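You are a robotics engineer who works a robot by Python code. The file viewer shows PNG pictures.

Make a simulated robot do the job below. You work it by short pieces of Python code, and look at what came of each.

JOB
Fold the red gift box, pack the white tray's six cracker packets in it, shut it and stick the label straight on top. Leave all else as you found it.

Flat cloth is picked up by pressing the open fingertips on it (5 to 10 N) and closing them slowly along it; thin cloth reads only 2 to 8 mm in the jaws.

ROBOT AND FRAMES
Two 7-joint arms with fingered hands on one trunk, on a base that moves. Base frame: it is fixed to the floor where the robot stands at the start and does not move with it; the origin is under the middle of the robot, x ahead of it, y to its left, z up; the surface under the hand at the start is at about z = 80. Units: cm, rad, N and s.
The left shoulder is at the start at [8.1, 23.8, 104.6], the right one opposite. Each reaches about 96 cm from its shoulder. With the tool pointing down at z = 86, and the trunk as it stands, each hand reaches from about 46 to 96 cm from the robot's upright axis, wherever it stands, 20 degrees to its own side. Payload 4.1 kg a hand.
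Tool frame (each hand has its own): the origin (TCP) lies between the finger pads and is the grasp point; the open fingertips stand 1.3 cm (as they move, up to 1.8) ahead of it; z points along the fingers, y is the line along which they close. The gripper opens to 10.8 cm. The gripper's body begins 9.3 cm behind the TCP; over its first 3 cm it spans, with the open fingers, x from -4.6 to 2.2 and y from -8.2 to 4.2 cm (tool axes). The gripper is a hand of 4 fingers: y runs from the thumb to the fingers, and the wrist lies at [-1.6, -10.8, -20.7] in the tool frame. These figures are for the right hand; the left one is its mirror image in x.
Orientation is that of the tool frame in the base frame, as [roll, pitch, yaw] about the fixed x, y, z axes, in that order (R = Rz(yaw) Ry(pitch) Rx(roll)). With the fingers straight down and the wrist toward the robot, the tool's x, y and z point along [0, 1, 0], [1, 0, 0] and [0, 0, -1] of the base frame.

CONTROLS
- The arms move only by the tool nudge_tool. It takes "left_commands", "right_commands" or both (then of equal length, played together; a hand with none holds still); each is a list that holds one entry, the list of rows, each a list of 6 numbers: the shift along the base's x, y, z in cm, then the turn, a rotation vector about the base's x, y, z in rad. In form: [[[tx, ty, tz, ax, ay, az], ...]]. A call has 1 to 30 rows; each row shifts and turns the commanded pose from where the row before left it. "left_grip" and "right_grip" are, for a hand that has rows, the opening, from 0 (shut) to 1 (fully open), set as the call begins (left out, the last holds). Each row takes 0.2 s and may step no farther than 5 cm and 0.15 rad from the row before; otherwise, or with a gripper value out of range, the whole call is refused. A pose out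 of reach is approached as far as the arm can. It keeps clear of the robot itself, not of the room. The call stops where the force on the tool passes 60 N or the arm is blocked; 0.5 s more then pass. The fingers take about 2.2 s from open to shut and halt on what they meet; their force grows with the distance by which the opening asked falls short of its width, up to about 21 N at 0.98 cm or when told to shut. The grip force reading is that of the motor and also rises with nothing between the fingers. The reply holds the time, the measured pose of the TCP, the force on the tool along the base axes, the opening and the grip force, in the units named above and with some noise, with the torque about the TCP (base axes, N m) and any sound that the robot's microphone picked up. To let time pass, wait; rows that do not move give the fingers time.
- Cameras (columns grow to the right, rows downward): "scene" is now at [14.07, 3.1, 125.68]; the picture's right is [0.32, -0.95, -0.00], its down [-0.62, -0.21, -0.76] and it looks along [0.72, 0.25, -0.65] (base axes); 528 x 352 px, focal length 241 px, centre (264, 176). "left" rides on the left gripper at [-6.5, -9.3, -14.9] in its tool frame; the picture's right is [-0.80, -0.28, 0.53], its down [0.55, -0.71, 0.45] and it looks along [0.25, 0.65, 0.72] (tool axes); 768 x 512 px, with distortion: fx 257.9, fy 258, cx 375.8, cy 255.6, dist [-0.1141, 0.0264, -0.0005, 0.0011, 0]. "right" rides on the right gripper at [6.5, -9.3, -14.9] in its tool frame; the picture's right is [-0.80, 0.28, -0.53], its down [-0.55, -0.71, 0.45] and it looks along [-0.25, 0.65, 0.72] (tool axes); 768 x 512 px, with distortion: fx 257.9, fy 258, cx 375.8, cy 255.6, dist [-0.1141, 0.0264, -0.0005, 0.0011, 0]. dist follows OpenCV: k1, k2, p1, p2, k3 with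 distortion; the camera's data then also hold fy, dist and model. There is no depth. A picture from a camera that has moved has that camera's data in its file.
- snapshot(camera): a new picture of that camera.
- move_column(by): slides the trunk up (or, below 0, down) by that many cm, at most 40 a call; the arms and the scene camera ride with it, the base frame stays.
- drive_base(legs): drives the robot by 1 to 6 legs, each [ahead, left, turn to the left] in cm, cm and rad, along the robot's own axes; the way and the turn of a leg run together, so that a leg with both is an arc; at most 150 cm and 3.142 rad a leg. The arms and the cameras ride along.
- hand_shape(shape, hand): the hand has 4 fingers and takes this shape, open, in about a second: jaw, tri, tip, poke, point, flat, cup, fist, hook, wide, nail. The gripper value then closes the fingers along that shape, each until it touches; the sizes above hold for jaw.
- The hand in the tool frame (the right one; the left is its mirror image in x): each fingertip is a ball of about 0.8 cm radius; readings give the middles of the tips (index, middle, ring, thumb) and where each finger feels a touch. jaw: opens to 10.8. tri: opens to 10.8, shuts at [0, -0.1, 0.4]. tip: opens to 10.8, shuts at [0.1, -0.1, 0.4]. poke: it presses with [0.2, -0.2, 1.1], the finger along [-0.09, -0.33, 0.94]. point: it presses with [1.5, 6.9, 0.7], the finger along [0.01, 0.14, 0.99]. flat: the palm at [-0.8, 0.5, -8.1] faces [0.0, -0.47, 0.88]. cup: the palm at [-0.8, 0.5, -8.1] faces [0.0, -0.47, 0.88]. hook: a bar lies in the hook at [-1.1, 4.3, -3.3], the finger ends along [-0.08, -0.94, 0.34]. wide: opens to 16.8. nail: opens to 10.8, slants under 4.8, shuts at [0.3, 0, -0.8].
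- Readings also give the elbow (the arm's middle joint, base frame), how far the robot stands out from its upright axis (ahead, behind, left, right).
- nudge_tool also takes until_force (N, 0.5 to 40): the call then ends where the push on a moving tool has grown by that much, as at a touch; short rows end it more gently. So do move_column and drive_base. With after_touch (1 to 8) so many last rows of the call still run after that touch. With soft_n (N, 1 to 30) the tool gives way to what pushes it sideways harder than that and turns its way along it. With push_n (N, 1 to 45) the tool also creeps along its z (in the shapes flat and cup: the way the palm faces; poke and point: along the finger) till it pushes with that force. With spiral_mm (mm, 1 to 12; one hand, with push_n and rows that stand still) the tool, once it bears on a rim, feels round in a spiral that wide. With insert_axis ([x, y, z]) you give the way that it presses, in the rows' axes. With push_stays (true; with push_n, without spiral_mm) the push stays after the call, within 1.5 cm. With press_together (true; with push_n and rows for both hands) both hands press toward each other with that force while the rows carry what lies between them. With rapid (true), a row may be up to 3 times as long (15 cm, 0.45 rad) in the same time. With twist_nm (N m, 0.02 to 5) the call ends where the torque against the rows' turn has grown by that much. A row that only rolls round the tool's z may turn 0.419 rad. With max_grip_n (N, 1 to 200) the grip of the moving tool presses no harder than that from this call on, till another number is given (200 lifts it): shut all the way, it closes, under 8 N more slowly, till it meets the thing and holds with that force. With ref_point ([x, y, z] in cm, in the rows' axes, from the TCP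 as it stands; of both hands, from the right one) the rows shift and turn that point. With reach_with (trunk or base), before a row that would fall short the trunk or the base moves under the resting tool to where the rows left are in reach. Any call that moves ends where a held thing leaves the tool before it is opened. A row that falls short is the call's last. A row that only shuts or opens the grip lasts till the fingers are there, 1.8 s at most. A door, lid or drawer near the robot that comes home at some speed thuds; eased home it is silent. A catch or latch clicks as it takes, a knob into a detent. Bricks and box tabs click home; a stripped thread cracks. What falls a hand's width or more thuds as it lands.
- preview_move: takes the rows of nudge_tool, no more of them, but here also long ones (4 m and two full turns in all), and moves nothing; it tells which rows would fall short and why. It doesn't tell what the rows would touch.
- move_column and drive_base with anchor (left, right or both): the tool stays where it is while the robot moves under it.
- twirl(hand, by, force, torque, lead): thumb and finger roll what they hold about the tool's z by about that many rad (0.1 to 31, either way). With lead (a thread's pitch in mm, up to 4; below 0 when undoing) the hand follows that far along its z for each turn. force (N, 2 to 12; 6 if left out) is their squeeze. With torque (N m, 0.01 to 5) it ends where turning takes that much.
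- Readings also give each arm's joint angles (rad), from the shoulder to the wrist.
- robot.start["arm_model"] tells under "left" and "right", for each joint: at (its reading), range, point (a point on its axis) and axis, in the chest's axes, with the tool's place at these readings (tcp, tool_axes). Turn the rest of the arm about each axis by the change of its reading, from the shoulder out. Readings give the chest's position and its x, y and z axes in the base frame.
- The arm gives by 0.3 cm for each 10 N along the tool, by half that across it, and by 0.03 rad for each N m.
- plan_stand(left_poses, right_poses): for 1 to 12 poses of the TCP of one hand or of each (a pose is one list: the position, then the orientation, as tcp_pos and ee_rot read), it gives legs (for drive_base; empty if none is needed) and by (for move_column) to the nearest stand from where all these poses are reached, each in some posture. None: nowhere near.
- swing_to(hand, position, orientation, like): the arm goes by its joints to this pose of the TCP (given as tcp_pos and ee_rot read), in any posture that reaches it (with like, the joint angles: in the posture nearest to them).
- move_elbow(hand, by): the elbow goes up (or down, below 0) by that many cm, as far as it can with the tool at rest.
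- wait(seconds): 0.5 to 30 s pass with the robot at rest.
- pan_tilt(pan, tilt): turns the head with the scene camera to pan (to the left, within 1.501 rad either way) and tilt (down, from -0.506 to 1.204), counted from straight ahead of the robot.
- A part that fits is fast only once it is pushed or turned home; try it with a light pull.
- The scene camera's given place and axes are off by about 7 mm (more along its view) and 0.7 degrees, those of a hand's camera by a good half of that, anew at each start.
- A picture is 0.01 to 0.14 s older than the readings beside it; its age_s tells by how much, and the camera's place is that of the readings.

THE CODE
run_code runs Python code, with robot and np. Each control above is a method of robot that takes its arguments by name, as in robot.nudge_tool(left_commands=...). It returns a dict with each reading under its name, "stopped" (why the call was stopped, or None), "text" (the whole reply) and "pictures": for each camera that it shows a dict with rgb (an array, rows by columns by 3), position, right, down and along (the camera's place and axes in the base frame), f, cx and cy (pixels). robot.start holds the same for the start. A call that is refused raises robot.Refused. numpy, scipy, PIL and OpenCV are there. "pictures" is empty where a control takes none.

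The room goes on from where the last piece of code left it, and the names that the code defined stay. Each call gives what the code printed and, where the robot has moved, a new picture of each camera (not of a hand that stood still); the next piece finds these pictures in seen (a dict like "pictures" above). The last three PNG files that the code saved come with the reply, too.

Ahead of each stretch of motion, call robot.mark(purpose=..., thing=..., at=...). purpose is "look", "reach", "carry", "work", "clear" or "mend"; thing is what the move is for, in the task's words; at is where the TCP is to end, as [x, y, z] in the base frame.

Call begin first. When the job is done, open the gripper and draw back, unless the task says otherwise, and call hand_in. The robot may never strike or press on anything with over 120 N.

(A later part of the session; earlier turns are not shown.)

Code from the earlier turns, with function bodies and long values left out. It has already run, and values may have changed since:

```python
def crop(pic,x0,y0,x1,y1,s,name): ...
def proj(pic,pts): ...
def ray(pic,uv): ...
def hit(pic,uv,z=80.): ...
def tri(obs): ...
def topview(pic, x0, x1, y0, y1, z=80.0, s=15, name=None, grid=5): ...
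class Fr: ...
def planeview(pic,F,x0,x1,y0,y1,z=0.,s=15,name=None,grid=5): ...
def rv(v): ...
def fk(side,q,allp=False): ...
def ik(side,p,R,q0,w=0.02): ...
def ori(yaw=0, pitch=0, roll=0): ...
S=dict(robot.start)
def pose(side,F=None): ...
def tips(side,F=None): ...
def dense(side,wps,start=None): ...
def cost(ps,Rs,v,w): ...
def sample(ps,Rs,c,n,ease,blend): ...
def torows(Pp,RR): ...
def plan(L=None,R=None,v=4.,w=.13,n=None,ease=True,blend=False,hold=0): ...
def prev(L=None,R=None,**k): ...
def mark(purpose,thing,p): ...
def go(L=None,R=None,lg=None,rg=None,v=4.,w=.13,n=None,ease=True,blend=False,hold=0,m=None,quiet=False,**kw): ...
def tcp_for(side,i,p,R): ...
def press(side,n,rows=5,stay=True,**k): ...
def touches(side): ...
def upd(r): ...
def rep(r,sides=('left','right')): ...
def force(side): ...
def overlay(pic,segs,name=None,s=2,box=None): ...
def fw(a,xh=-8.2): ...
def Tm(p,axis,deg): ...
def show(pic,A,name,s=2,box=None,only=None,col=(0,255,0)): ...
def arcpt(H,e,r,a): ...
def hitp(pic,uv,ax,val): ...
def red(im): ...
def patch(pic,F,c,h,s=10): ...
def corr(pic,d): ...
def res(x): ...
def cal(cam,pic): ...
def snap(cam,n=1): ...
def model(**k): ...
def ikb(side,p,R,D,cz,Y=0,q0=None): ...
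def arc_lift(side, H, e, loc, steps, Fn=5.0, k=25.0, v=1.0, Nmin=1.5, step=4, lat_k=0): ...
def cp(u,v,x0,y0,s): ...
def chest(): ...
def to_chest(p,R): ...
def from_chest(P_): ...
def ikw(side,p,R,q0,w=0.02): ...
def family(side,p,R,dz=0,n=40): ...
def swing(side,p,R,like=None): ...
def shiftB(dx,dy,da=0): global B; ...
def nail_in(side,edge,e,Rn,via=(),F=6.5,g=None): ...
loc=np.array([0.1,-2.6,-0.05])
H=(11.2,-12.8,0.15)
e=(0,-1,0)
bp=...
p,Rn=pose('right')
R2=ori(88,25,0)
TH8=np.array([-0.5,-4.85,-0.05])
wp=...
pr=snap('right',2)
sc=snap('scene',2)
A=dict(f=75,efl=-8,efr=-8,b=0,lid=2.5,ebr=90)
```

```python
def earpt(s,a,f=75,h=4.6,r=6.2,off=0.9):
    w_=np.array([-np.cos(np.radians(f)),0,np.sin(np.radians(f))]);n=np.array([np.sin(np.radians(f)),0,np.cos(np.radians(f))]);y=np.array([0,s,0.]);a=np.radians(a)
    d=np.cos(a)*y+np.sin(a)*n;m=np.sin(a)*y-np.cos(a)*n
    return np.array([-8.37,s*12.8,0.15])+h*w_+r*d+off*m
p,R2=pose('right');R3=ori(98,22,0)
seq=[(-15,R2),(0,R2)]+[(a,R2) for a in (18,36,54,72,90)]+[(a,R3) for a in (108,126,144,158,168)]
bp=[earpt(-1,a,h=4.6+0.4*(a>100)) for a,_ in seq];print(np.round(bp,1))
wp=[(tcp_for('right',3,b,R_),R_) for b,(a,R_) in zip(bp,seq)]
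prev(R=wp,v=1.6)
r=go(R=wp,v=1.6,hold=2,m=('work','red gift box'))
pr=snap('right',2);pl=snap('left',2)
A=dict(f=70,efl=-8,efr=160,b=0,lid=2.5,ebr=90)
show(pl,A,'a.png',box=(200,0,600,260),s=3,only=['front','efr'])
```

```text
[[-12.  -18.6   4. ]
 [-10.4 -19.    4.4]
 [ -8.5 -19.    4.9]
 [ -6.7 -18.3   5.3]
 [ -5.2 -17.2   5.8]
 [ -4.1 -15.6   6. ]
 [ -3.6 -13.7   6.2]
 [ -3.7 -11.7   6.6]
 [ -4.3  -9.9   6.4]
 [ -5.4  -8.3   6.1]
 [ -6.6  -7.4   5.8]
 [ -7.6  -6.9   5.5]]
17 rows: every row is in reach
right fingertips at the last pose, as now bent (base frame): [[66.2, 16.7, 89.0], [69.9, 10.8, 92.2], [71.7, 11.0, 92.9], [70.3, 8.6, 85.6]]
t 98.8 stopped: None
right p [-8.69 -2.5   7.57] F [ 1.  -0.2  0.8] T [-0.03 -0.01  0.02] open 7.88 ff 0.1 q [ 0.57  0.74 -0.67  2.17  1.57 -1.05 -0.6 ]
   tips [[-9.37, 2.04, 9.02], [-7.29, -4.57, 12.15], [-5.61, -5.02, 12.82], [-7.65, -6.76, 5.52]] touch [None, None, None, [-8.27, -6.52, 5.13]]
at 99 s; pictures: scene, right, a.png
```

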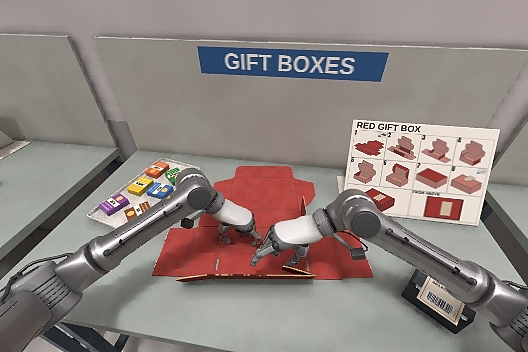

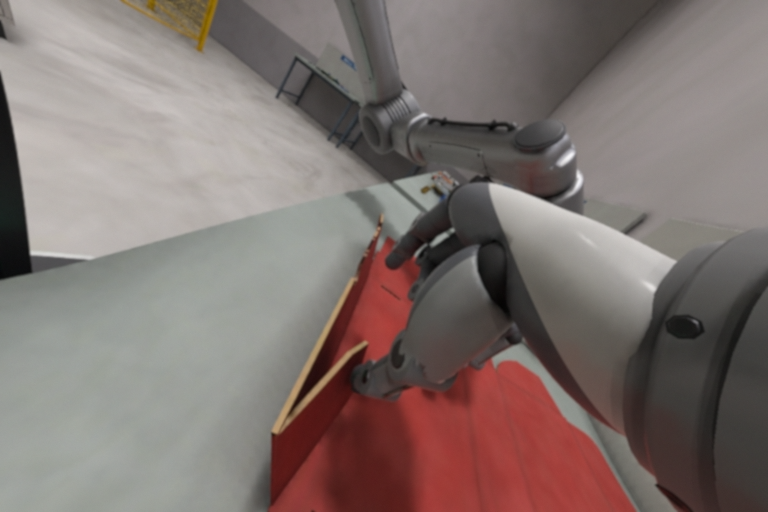

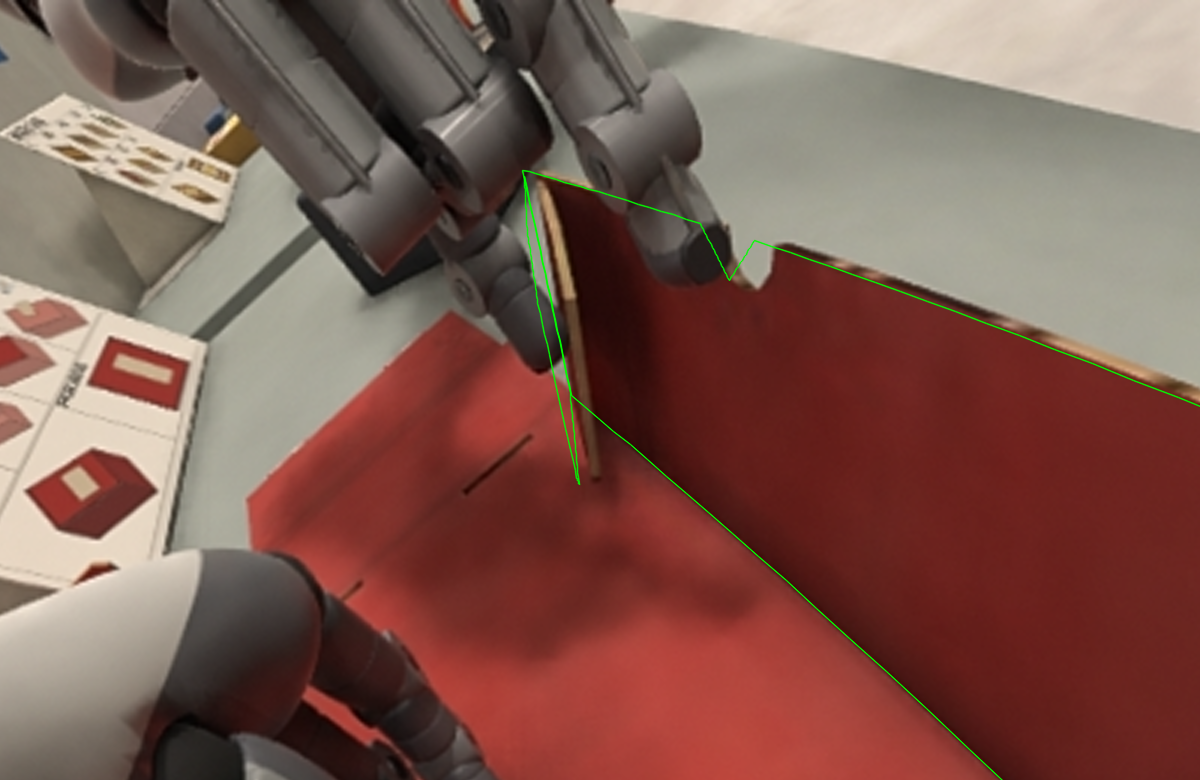

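```python
wp=[(tcp_for('right',3,earpt(-1,a,h=5.0,off=1.0),R_),R_) for a,R_ in ((150,R3),(130,R3),(110,R3),(90,R2),(72,R2))]
wp+=[(tcp_for('right',3,(-3.5,-22,7.5),ori(85,18,2)),ori(85,18,2))]
r=go(R=wp,v=2.2,m=('clear','red gift box'),quiet=True)
ok=nail_in('right',(0,-29.2,0),(0,-1,0),ori(79,7,5),g=0.37)
pl=snap('left',2)
A=dict(f=75,efl=-8,efr=85,b=0,lid=2.5,ebr=90)
show(pl,A,'a.png',box=(200,0,600,260),s=3)
```

```text
t 103.1 stopped: None
right p [  0.44 -27.2    0.64] F [-0.3 -0.1 -0.5] T [0.   0.01 0.01] open 4.08 ff 0.0 q [ 0.47  1.01 -0.52  1.83  1.7  -1.16 -0.79]
   tips [[0.94, -24.67, 1.78], [1.74, -28.45, 5.53], [3.28, -29.23, 6.22], [0.04, -30.25, 1.15]] touch None
t 104.7 stopped: stopped in row 5 (right hand): the force on the tool changed by as much as was asked; the commanded pose now lies on the row's line, as far along as the tool got
right p [  0.45 -27.09   0.4 ] F [-0.4 -0.2  0.1] T [ 0.01 -0.02 -0.02] open 4.02 ff 0.1 q [ 0.47  1.01 -0.53  1.82  1.7  -1.16 -0.8 ]
   tips [[0.94, -24.48, 1.55], [1.76, -28.33, 5.29], [3.3, -29.11, 5.98], [0.05, -29.97, 0.97]] touch None
t 106.9 stopped: stopped in row 9 (right hand): the force on the tool changed by as much as was asked; the commanded pose now lies on the row's line, as far along as the tool got
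right p [  0.56 -26.5    0.35] F [-1.4 -7.2  3.3] T [-0.13  0.02  0.02] open 4.2 ff 0.0 q [ 0.48  1.   -0.53  1.83  1.69 -1.16 -0.78]
   tips [[1.06, -23.89, 1.49], [1.86, -27.74, 5.25], [3.39, -28.52, 5.94], [0.17, -29.68, 0.76]] touch [None, None, None, [-0.0, -29.12, 0.09]]
[None, None, None, [0.03, -2.7, -0.06]] [-0.19, -3.13, -0.81] [0.22 0.43 0.75]
at 107 s; pictures: scene, right, a.png
```

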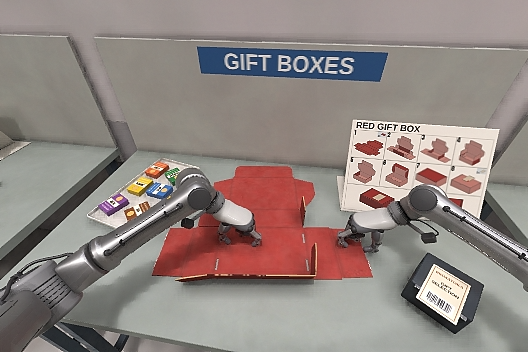

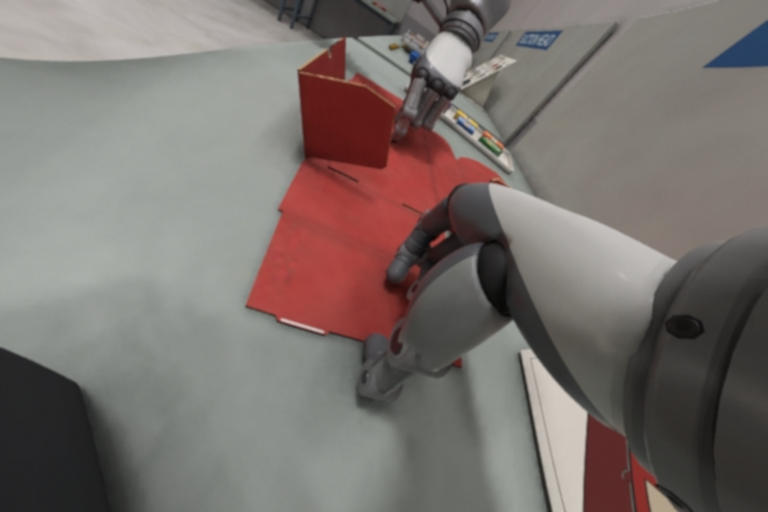

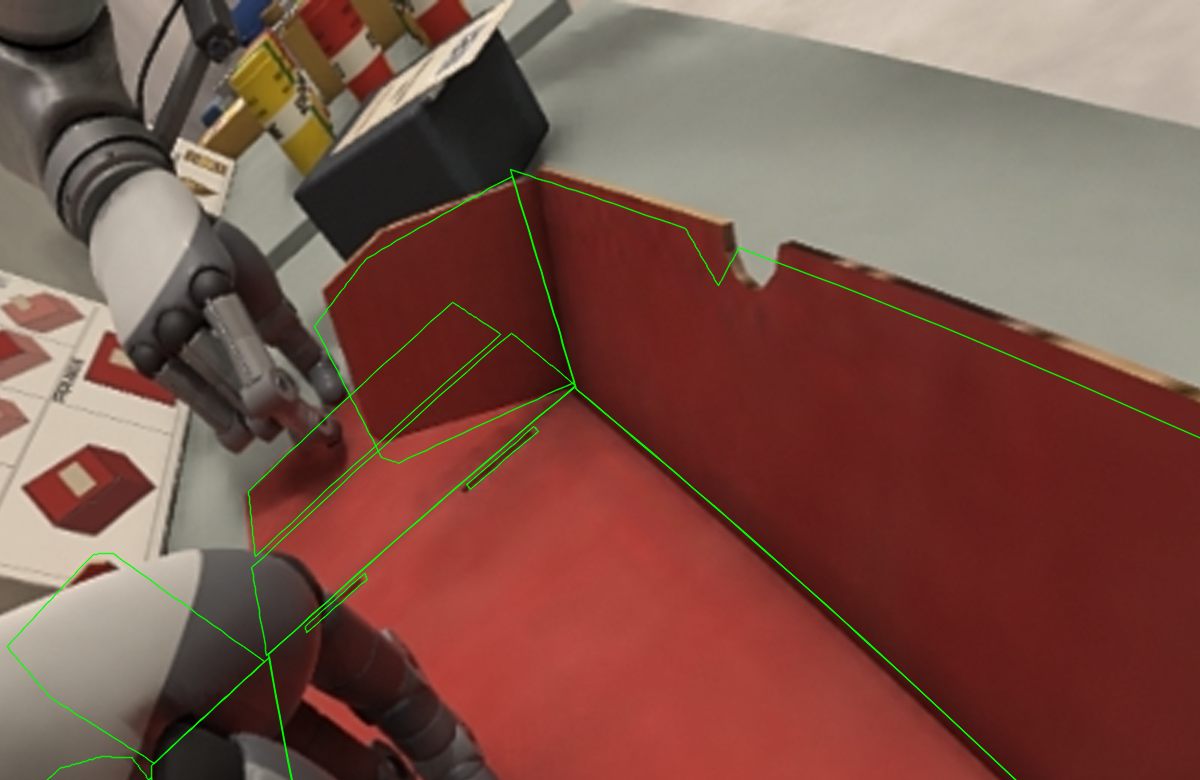

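```python
loc=np.array([0.1,-2.6,-0.05])
ok=arc_lift('right',(0,-21.28,0.15),(0,-1,0),loc,[(18,-0.05,None),(40,0,None),(68,-0.08,None),(98,-0.08,None)],Fn=8,v=0.8,k=30)
pl=snap('left',2);pr=snap('right',2)
A=dict(f=68,efl=-8,efr=85,b=0,lid=2.5,ebr=90,ir=98)
show(pr,A,'a.png',only=['sr','ir','efr'])
```

```text
angle -0.4 r 7.73 N 7.2 Ft -3.3 lat -1.4 [None, None, None, [-0.0, -29.12, 0.09]]
angle 17.4 r 7.90 N 12.2 Ft 1.6 lat -0.4 [None, None, None, [-0.36, -28.83, 2.34]]
angle 41.8 r 8.11 N 12.0 Ft 1.6 lat -2.3 [None, None, None, [-0.47, -26.77, 5.67]]
angle 69.3 r 7.80 N 0.3 Ft 0.2 lat -0.5 None
lost the edge
at 113 s; pictures: scene, right, a.png
```

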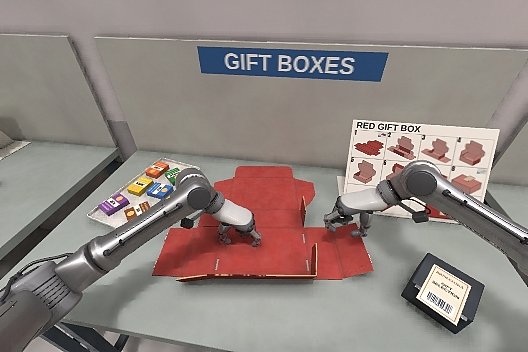

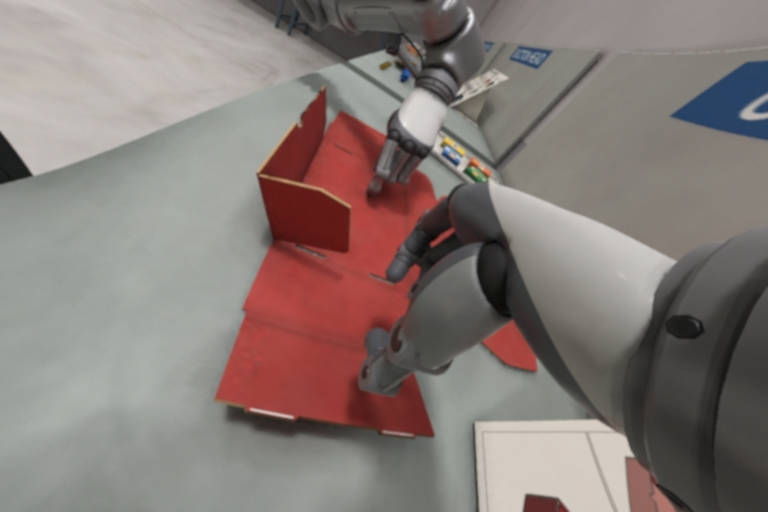

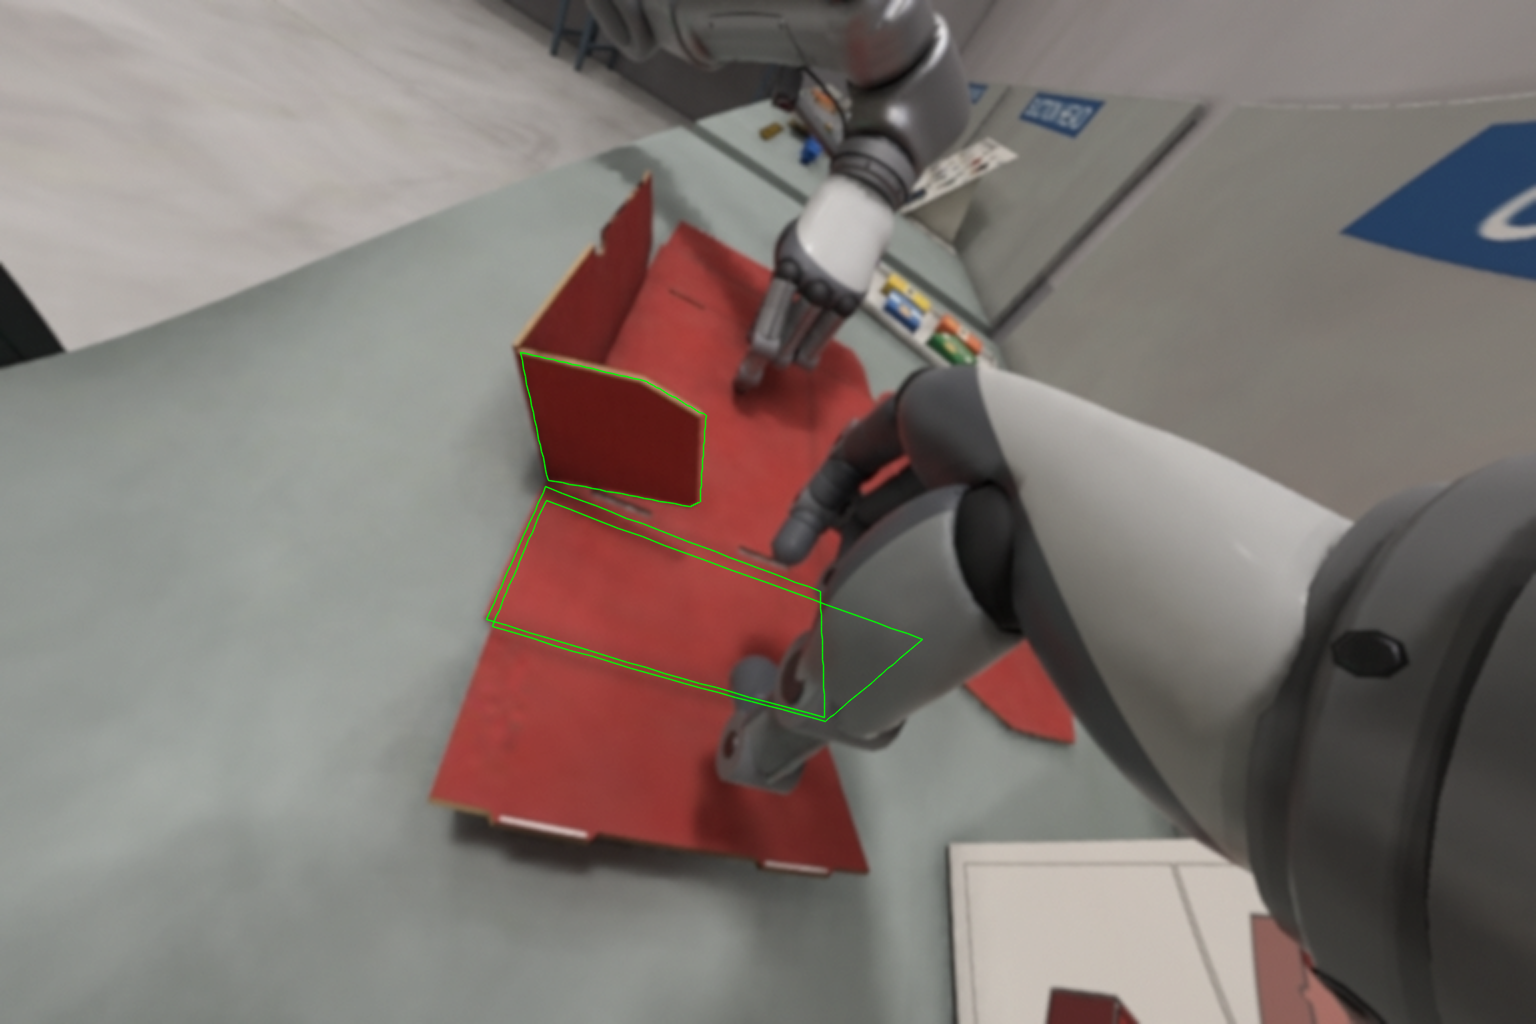

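```python
print(hitp(pr,(216,398),0,-7.78))
p,Rn=pose('right')
bp=[(0.1,-28.5,7.0),(0.1,-31.0,4.0),(0.1,-30.8,1.6),(0.1,-29.6,1.15),(0.1,-28,1.15),(0.1,-26.5,1.25)]
wp=[(tcp_for('right',3,b,Rn),Rn) for b in bp]
r=go(R=wp,v=1.5,hold=2,m=('reach','red gift box'))
pr=snap('right',2)
A=dict(f=68,efl=-8,efr=85,b=0,lid=2.5,ebr=90,ir=25,sr=5)
show(pr,A,'a.png',only=['sr','ir','efr'])
```

```text
[ -7.78       -28.20345046   2.74627087]
t 116.0 stopped: None
right p [  0.85 -24.06   0.69] F [ -1.1 -10.6   3.4] T [0.07 0.   0.02] open 4.34 ff 0.1 q [ 0.5   0.96 -0.55  1.86  1.64 -1.15 -0.71]
   tips [[1.34, -21.39, 1.75], [2.15, -25.31, 5.58], [3.68, -26.09, 6.28], [0.45, -27.31, 1.08]] touch [None, None, None, [0.42, -28.74, 2.65]]
at 116 s; pictures: scene, right, a.png
```

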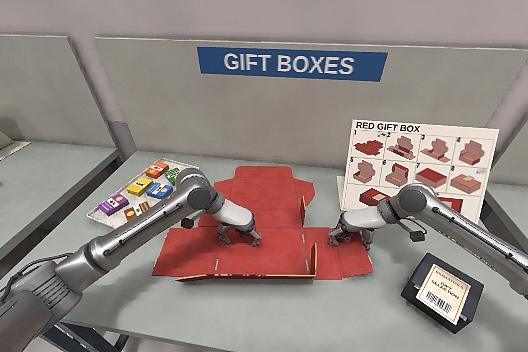

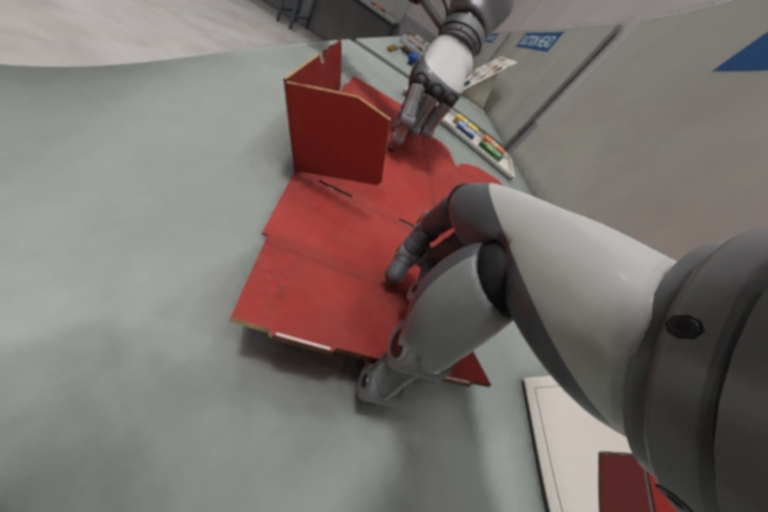

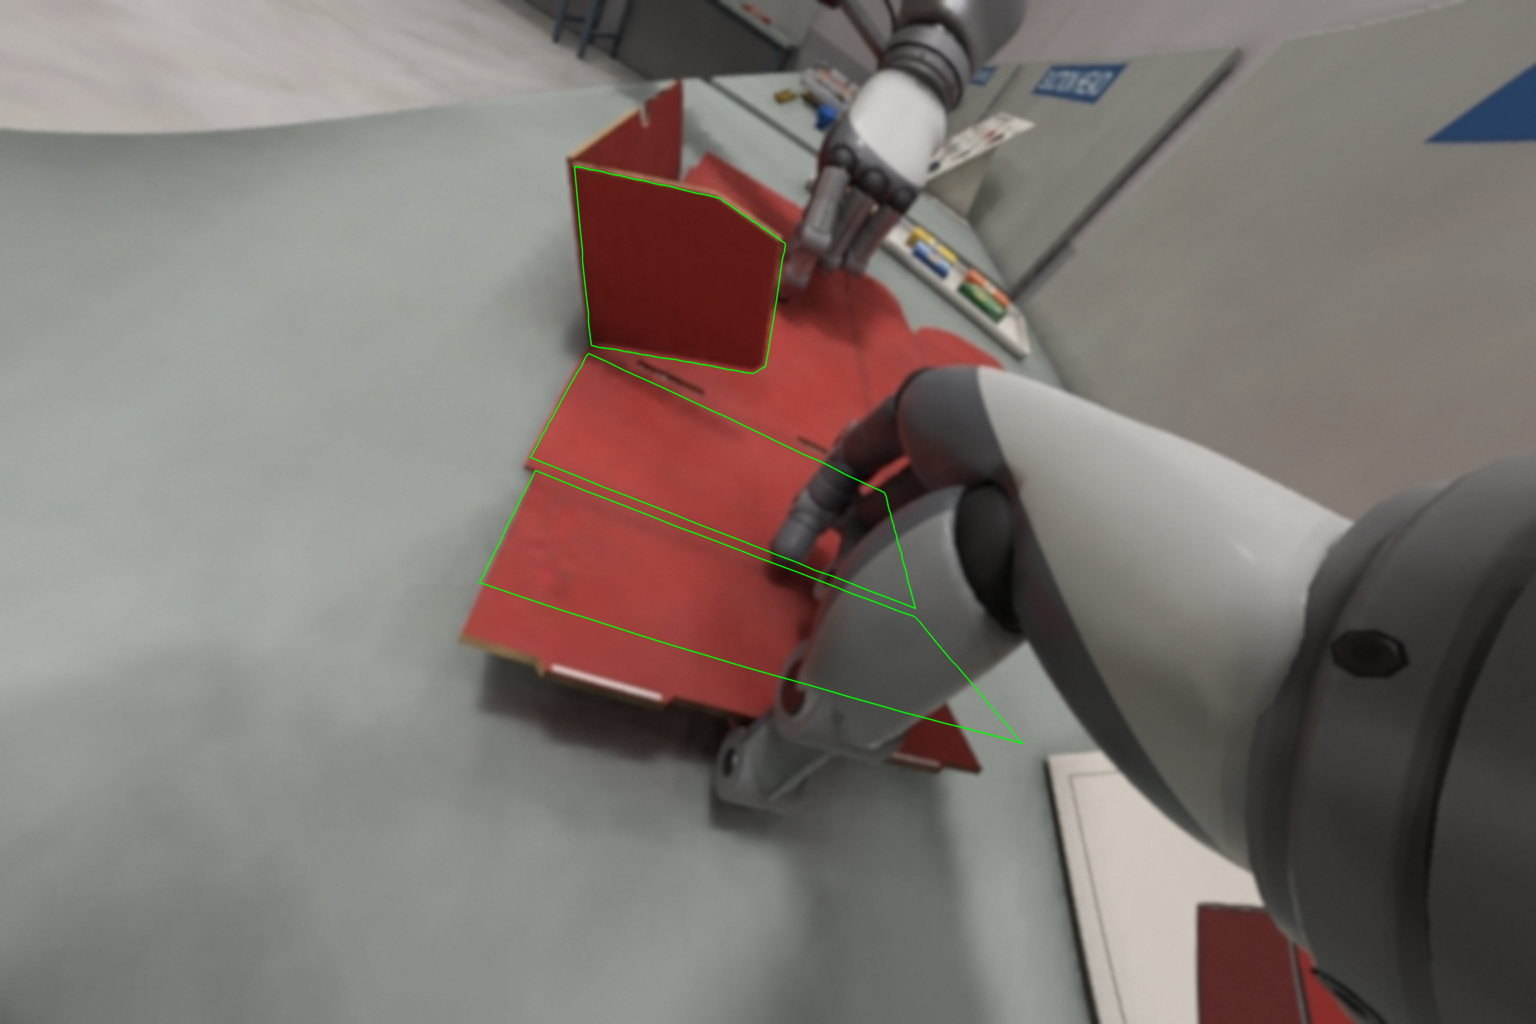

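```python
Hs=(0.4,-13.05,0.15);e=(0,-1,0)
TH4=np.array([-0.08,-2.89,-0.93])
def flap_path(side,angs,r0,r1,pitch0=7,pitch1=20,a0=4,a1=98):
    s=1 if side=='left' else -1;wp=[]
    for a in angs:
        f=(a-a0)/(a1-a0);R_=ori(-s*(79+8*f),pitch0+(pitch1-pitch0)*f,-s*5*(1-f))
        wp.append((arcpt((0.4,s*13.05,0.15),(0,s,0),r0+(r1-r0)*f,a)-R_@(TH4*[-s,1,1]),R_))
    return wp
r=go(R=flap_path('right',[7,12,20,30,40,50],14.25,13.1),v=1.3,hold=2,m=('work','red gift box'))
pl=snap('left',2);pr=snap('right',2)
A=dict(f=68,efl=-8,efr=85,b=0,lid=2.5,ebr=90,ir=45,sr=36)
show(pr,A,'a.png',only=['sr','ir','efr'])
```

```text
t 118.7 stopped: None
right p [  0.62 -18.4   10.45] F [ 0.3 -0.7 -0.3] T [-0.01 -0.01 -0.03] open 3.93 ff 0.0 q [ 0.58  0.97 -0.48  2.    1.72 -1.16 -0.6 ]
   tips [[0.89, -15.82, 11.79], [1.73, -20.05, 15.27], [3.27, -20.81, 15.97], [0.38, -21.3, 10.65]] touch [None, None, None, [0.27, -20.64, 10.72]]
at 119 s; pictures: scene, right, a.png
```

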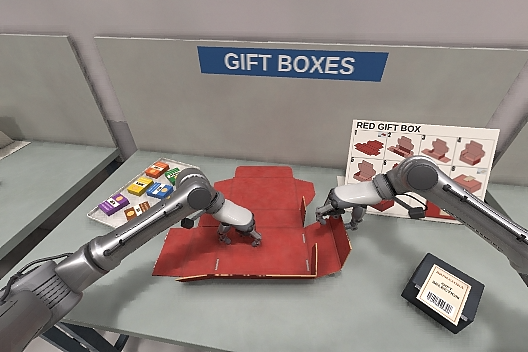

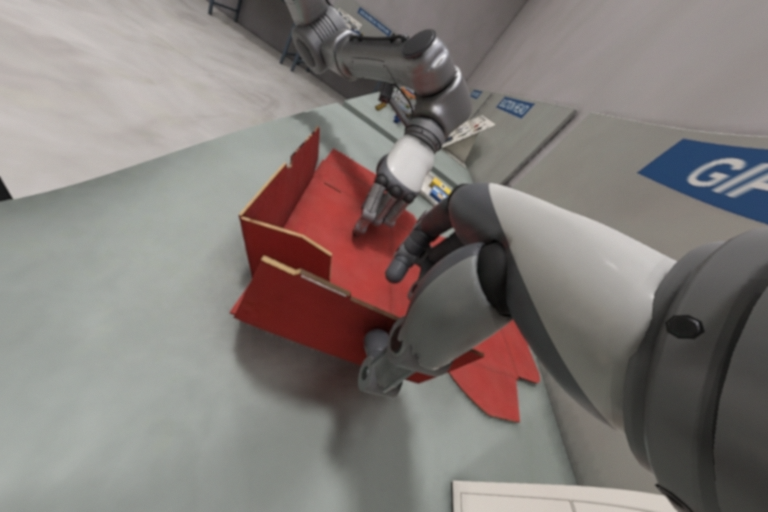

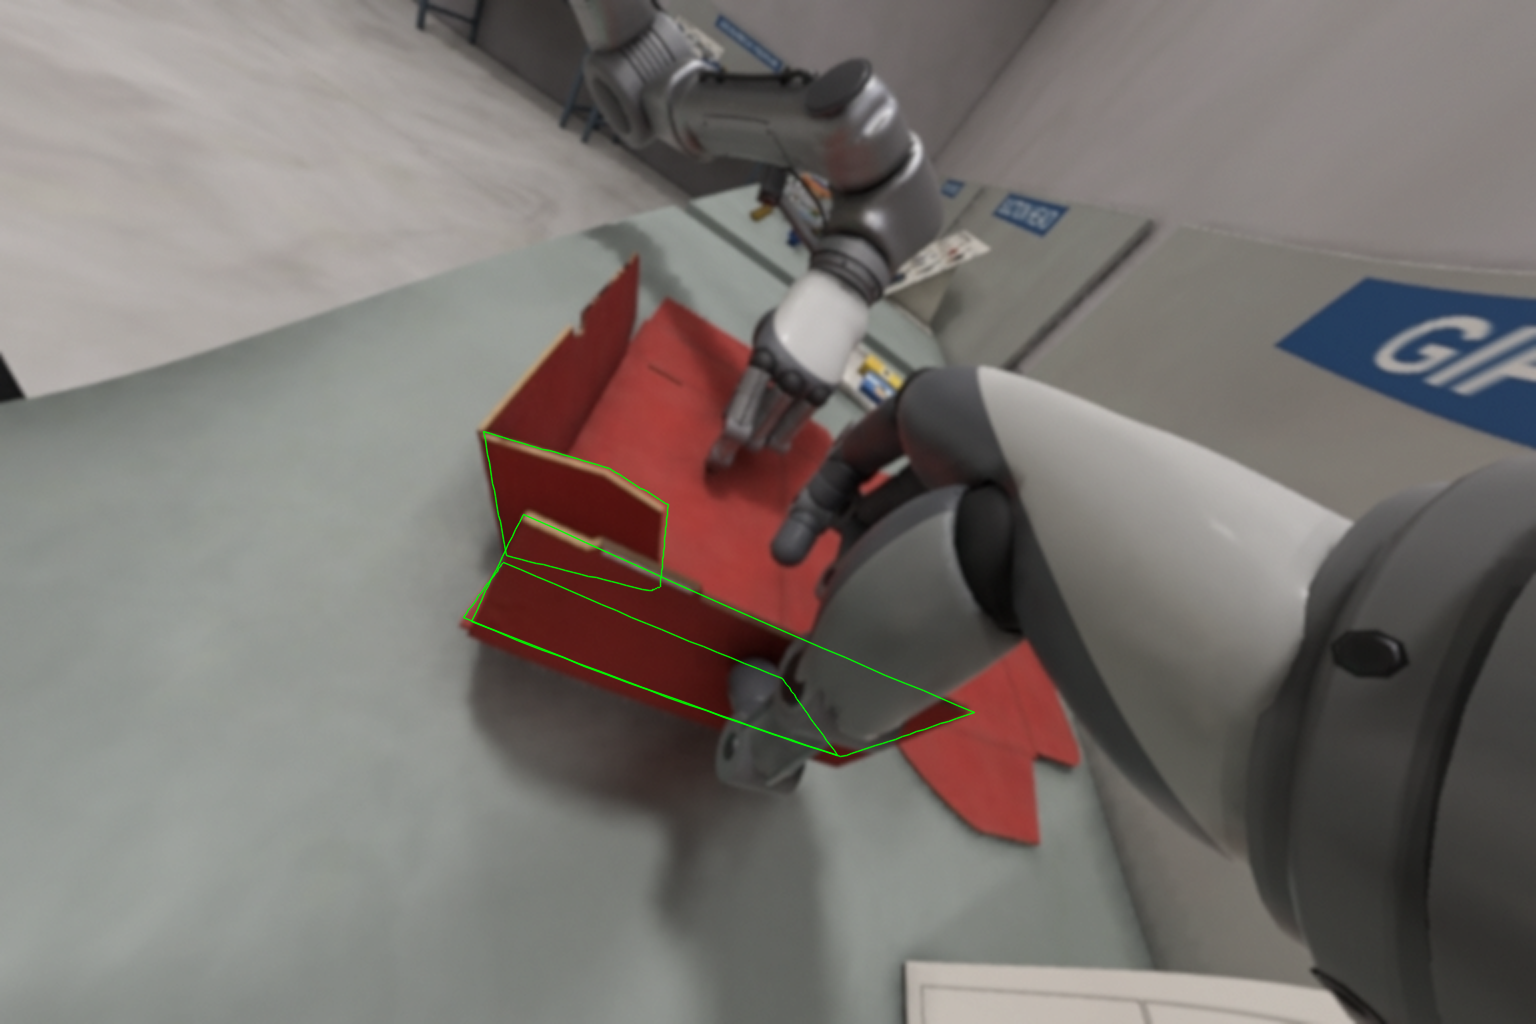

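```python
r=go(R=flap_path('right',[60,70,80,90,101],14.25,13.1),v=1.5,hold=2,m=('work','red gift box'))
pl=snap('left',1)
A=dict(f=68,efl=-8,efr=90,b=0,lid=2.5,ebr=90,ir=48,sr=86)
show(pl,A,'a.png',box=(200,0,600,300),s=3,only=['sr','ir','efr','front'])
r=go(R=flap_path('right',[88,75,62,50,42],14.25,13.1),v=2.5,m=('clear','red gift box'))
pr=snap('right',2)
A=dict(f=68,efl=-8,efr=85,b=0,lid=2.5,ebr=90,ir=25,sr=40)
show(pr,A,'b.png',only=['sr','ir','efr'])
```

```text
t 121.2 stopped: None
right p [ 0.21 -7.42 13.2 ] F [-0.1 -2.2  1.4] T [-0.02  0.02  0.01] open 3.86 ff 0.1 q [ 0.66  0.8  -0.55  2.05  1.62 -1.08 -0.52]
   tips [[0.21, -5.02, 14.86], [1.16, -9.6, 17.84], [2.71, -10.34, 18.55], [0.17, -10.34, 13.02]] touch [None, None, None, [-0.32, -9.65, 12.26]]
t 123.1 stopped: None
right p [  0.75 -20.42   8.95] F [-0.3 -0.  -0.4] T [-0.01 -0.01 -0.01] open 3.89 ff 0.0 q [ 0.56  0.98 -0.47  1.96  1.73 -1.18 -0.65]
   tips [[1.04, -17.82, 10.25], [1.87, -22.02, 13.78], [3.41, -22.78, 14.49], [0.49, -23.32, 9.19]] touch None
at 123 s; pictures: scene, right, a.png, b.png
```

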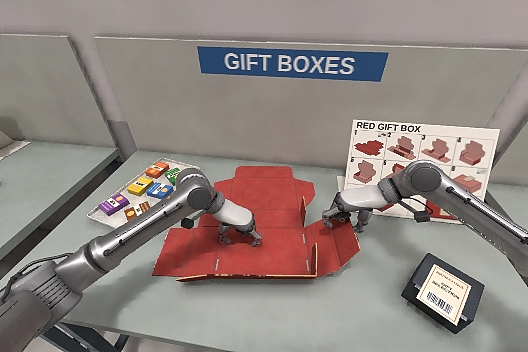

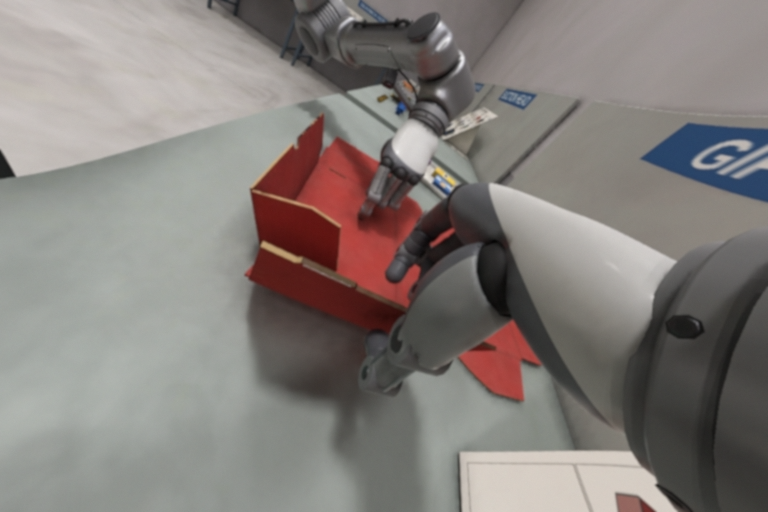

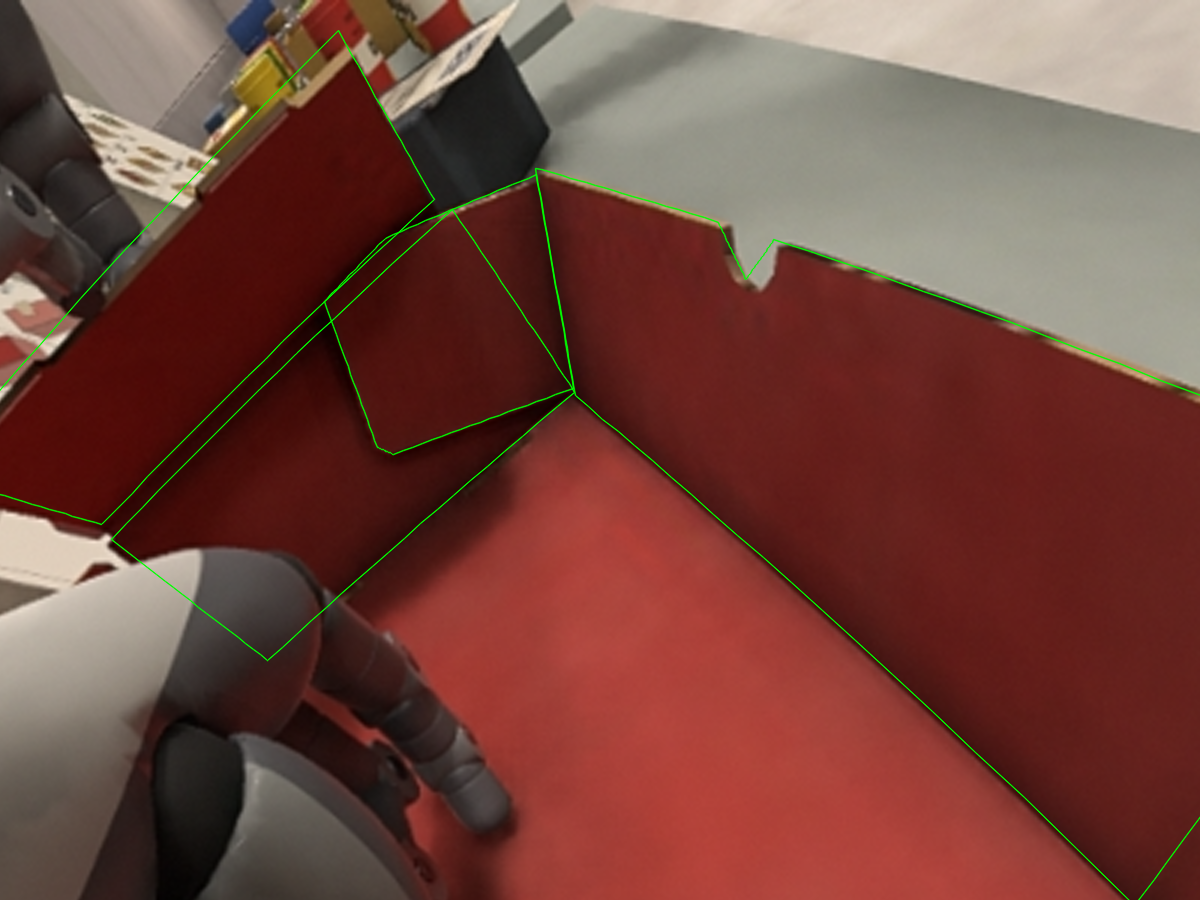

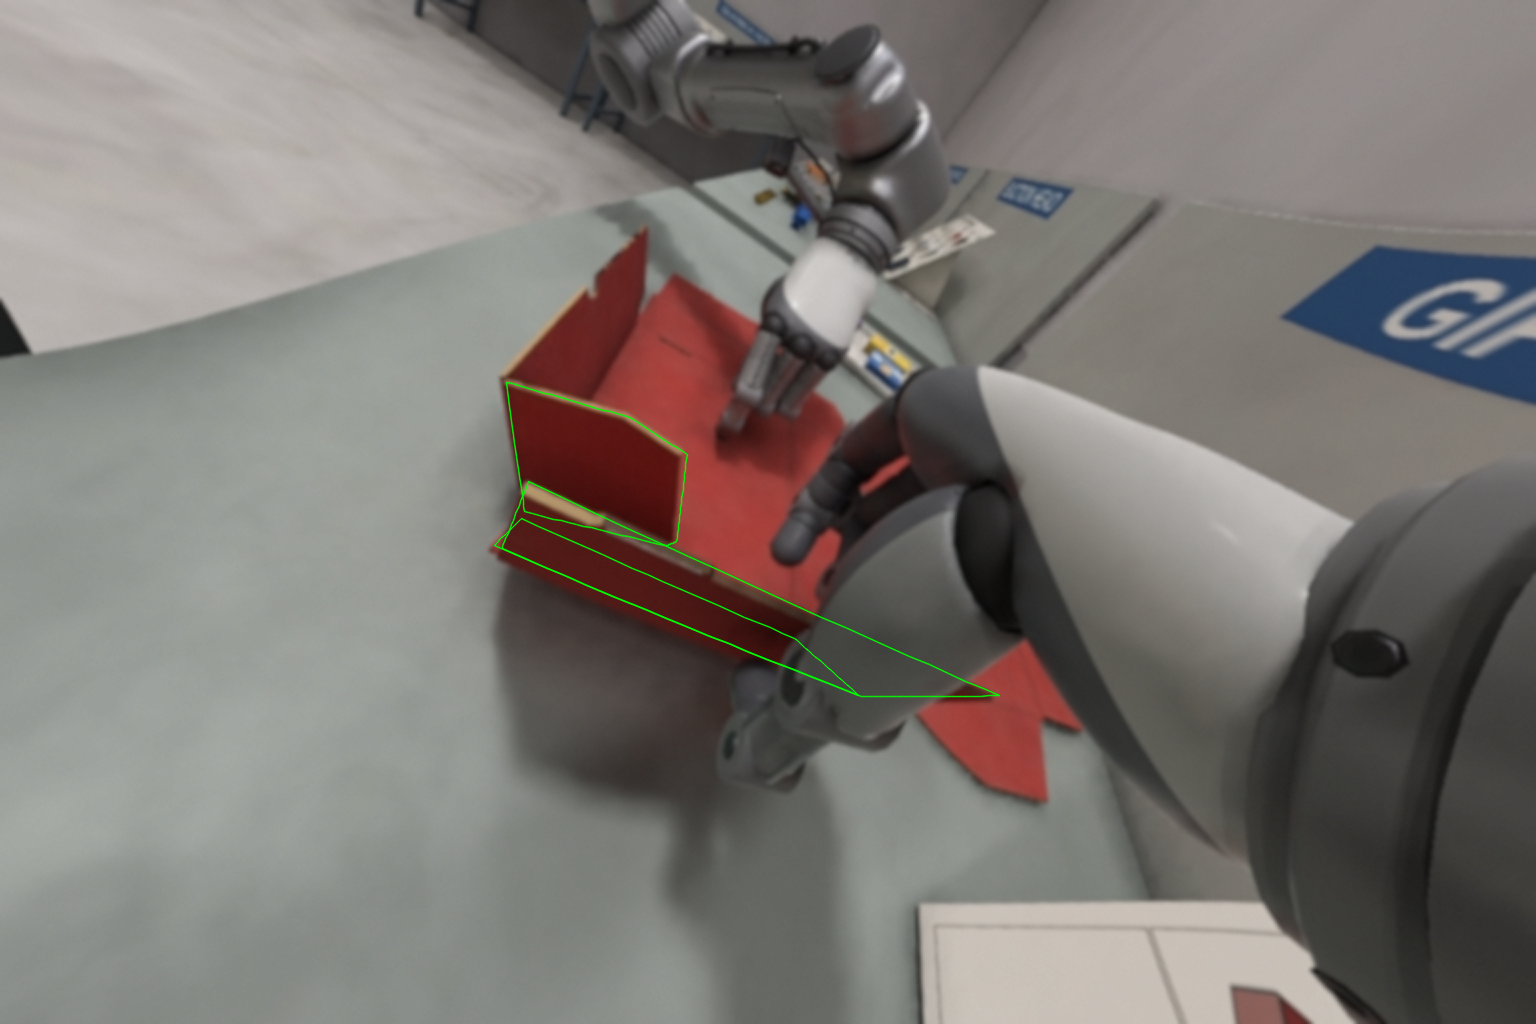

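```python
p,R=pose('right');pL,RL=pose('left')
Rl=ori(-79,7,-5)
Rw=[(p+[0,-1.6,1.0],None),(p+[0,-1.5,5.5],None),((0.3,-10,15),ori(90,5)),((0,-3.5,9),ori(90)),((0,-3.5,1.8),ori(90))]
Lw=[(pL+[0,0,4],None),((8,15,7),ori(-83,4,-3)),((11.4,19.0,5),Rl)]
prev(Lw,Rw,blend=True)
r=go(Lw,Rw,lg=0.37,rg=0.58,v=3.2,blend=True,m=('reach','red gift box'))
mark('work','red gift box',(0,-3.5,1.1));r=press('right',24,rows=6)
pl=snap('left',2);pr=snap('right',2)
A=dict(f=68,efl=-8,efr=85,b=0,lid=2.5,ebr=90,ir=26,sr=39)
show(pl,A,'a.png');show(pr,A,'b.png')
```

```text
10 rows: every row is in reach
left fingertips at the last pose, as now bent (base frame): [[83.2, 35.4, 84.4], [82.3, 40.4, 88.8], [83.7, 41.6, 89.4], [80.0, 42.2, 83.7]]
right fingertips at the last pose, as now bent (base frame): [[75.9, 16.8, 82.5], [77.8, 14.0, 86.9], [79.5, 14.2, 87.8], [77.6, 11.4, 82.7]]
t 126.6 stopped: None
left p [11.38 19.13  3.95] F [-0.5 -0.6 -0.5] T [-0.01  0.    0.01] open 4.01 ff 0.1 q [ 0.76  0.7  -0.52  1.49  1.57 -1.35 -0.77]
   tips [[11.92, 16.52, 5.11], [12.49, 20.35, 8.92], [14.23, 21.23, 9.6], [10.95, 21.99, 4.53]] touch None
right p [ 0.01 -3.43  1.94] F [ 0.3 -0.6 -1.1] T [ 0.02 -0.06 -0.02] open 6.24 ff 0.0 q [ 0.78  0.66 -0.89  1.94  1.28 -1.18 -0.39]
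   tips [[0.05, 0.56, 1.99], [1.09, -3.78, 7.03], [2.68, -4.14, 7.92], [0.46, -7.43, 2.15]] touch None
t 128.0 stopped: None
right p [ 0.13 -3.38  1.09] F [-1.2 -1.6 26.1] T [-0.21  0.07  0.01] open 6.18 ff 0.0 q [ 0.78  0.65 -0.9   1.92  1.27 -1.18 -0.4 ]
   tips [[0.09, 0.45, 1.18], [1.17, -3.7, 6.19], [2.76, -4.07, 7.09], [0.4, -7.26, 1.28]] touch [[-0.17, 0.62, 0.27], None, None, [0.04, -7.41, 0.36]]
at 128 s; pictures: scene, right, left, a.png, b.png
```

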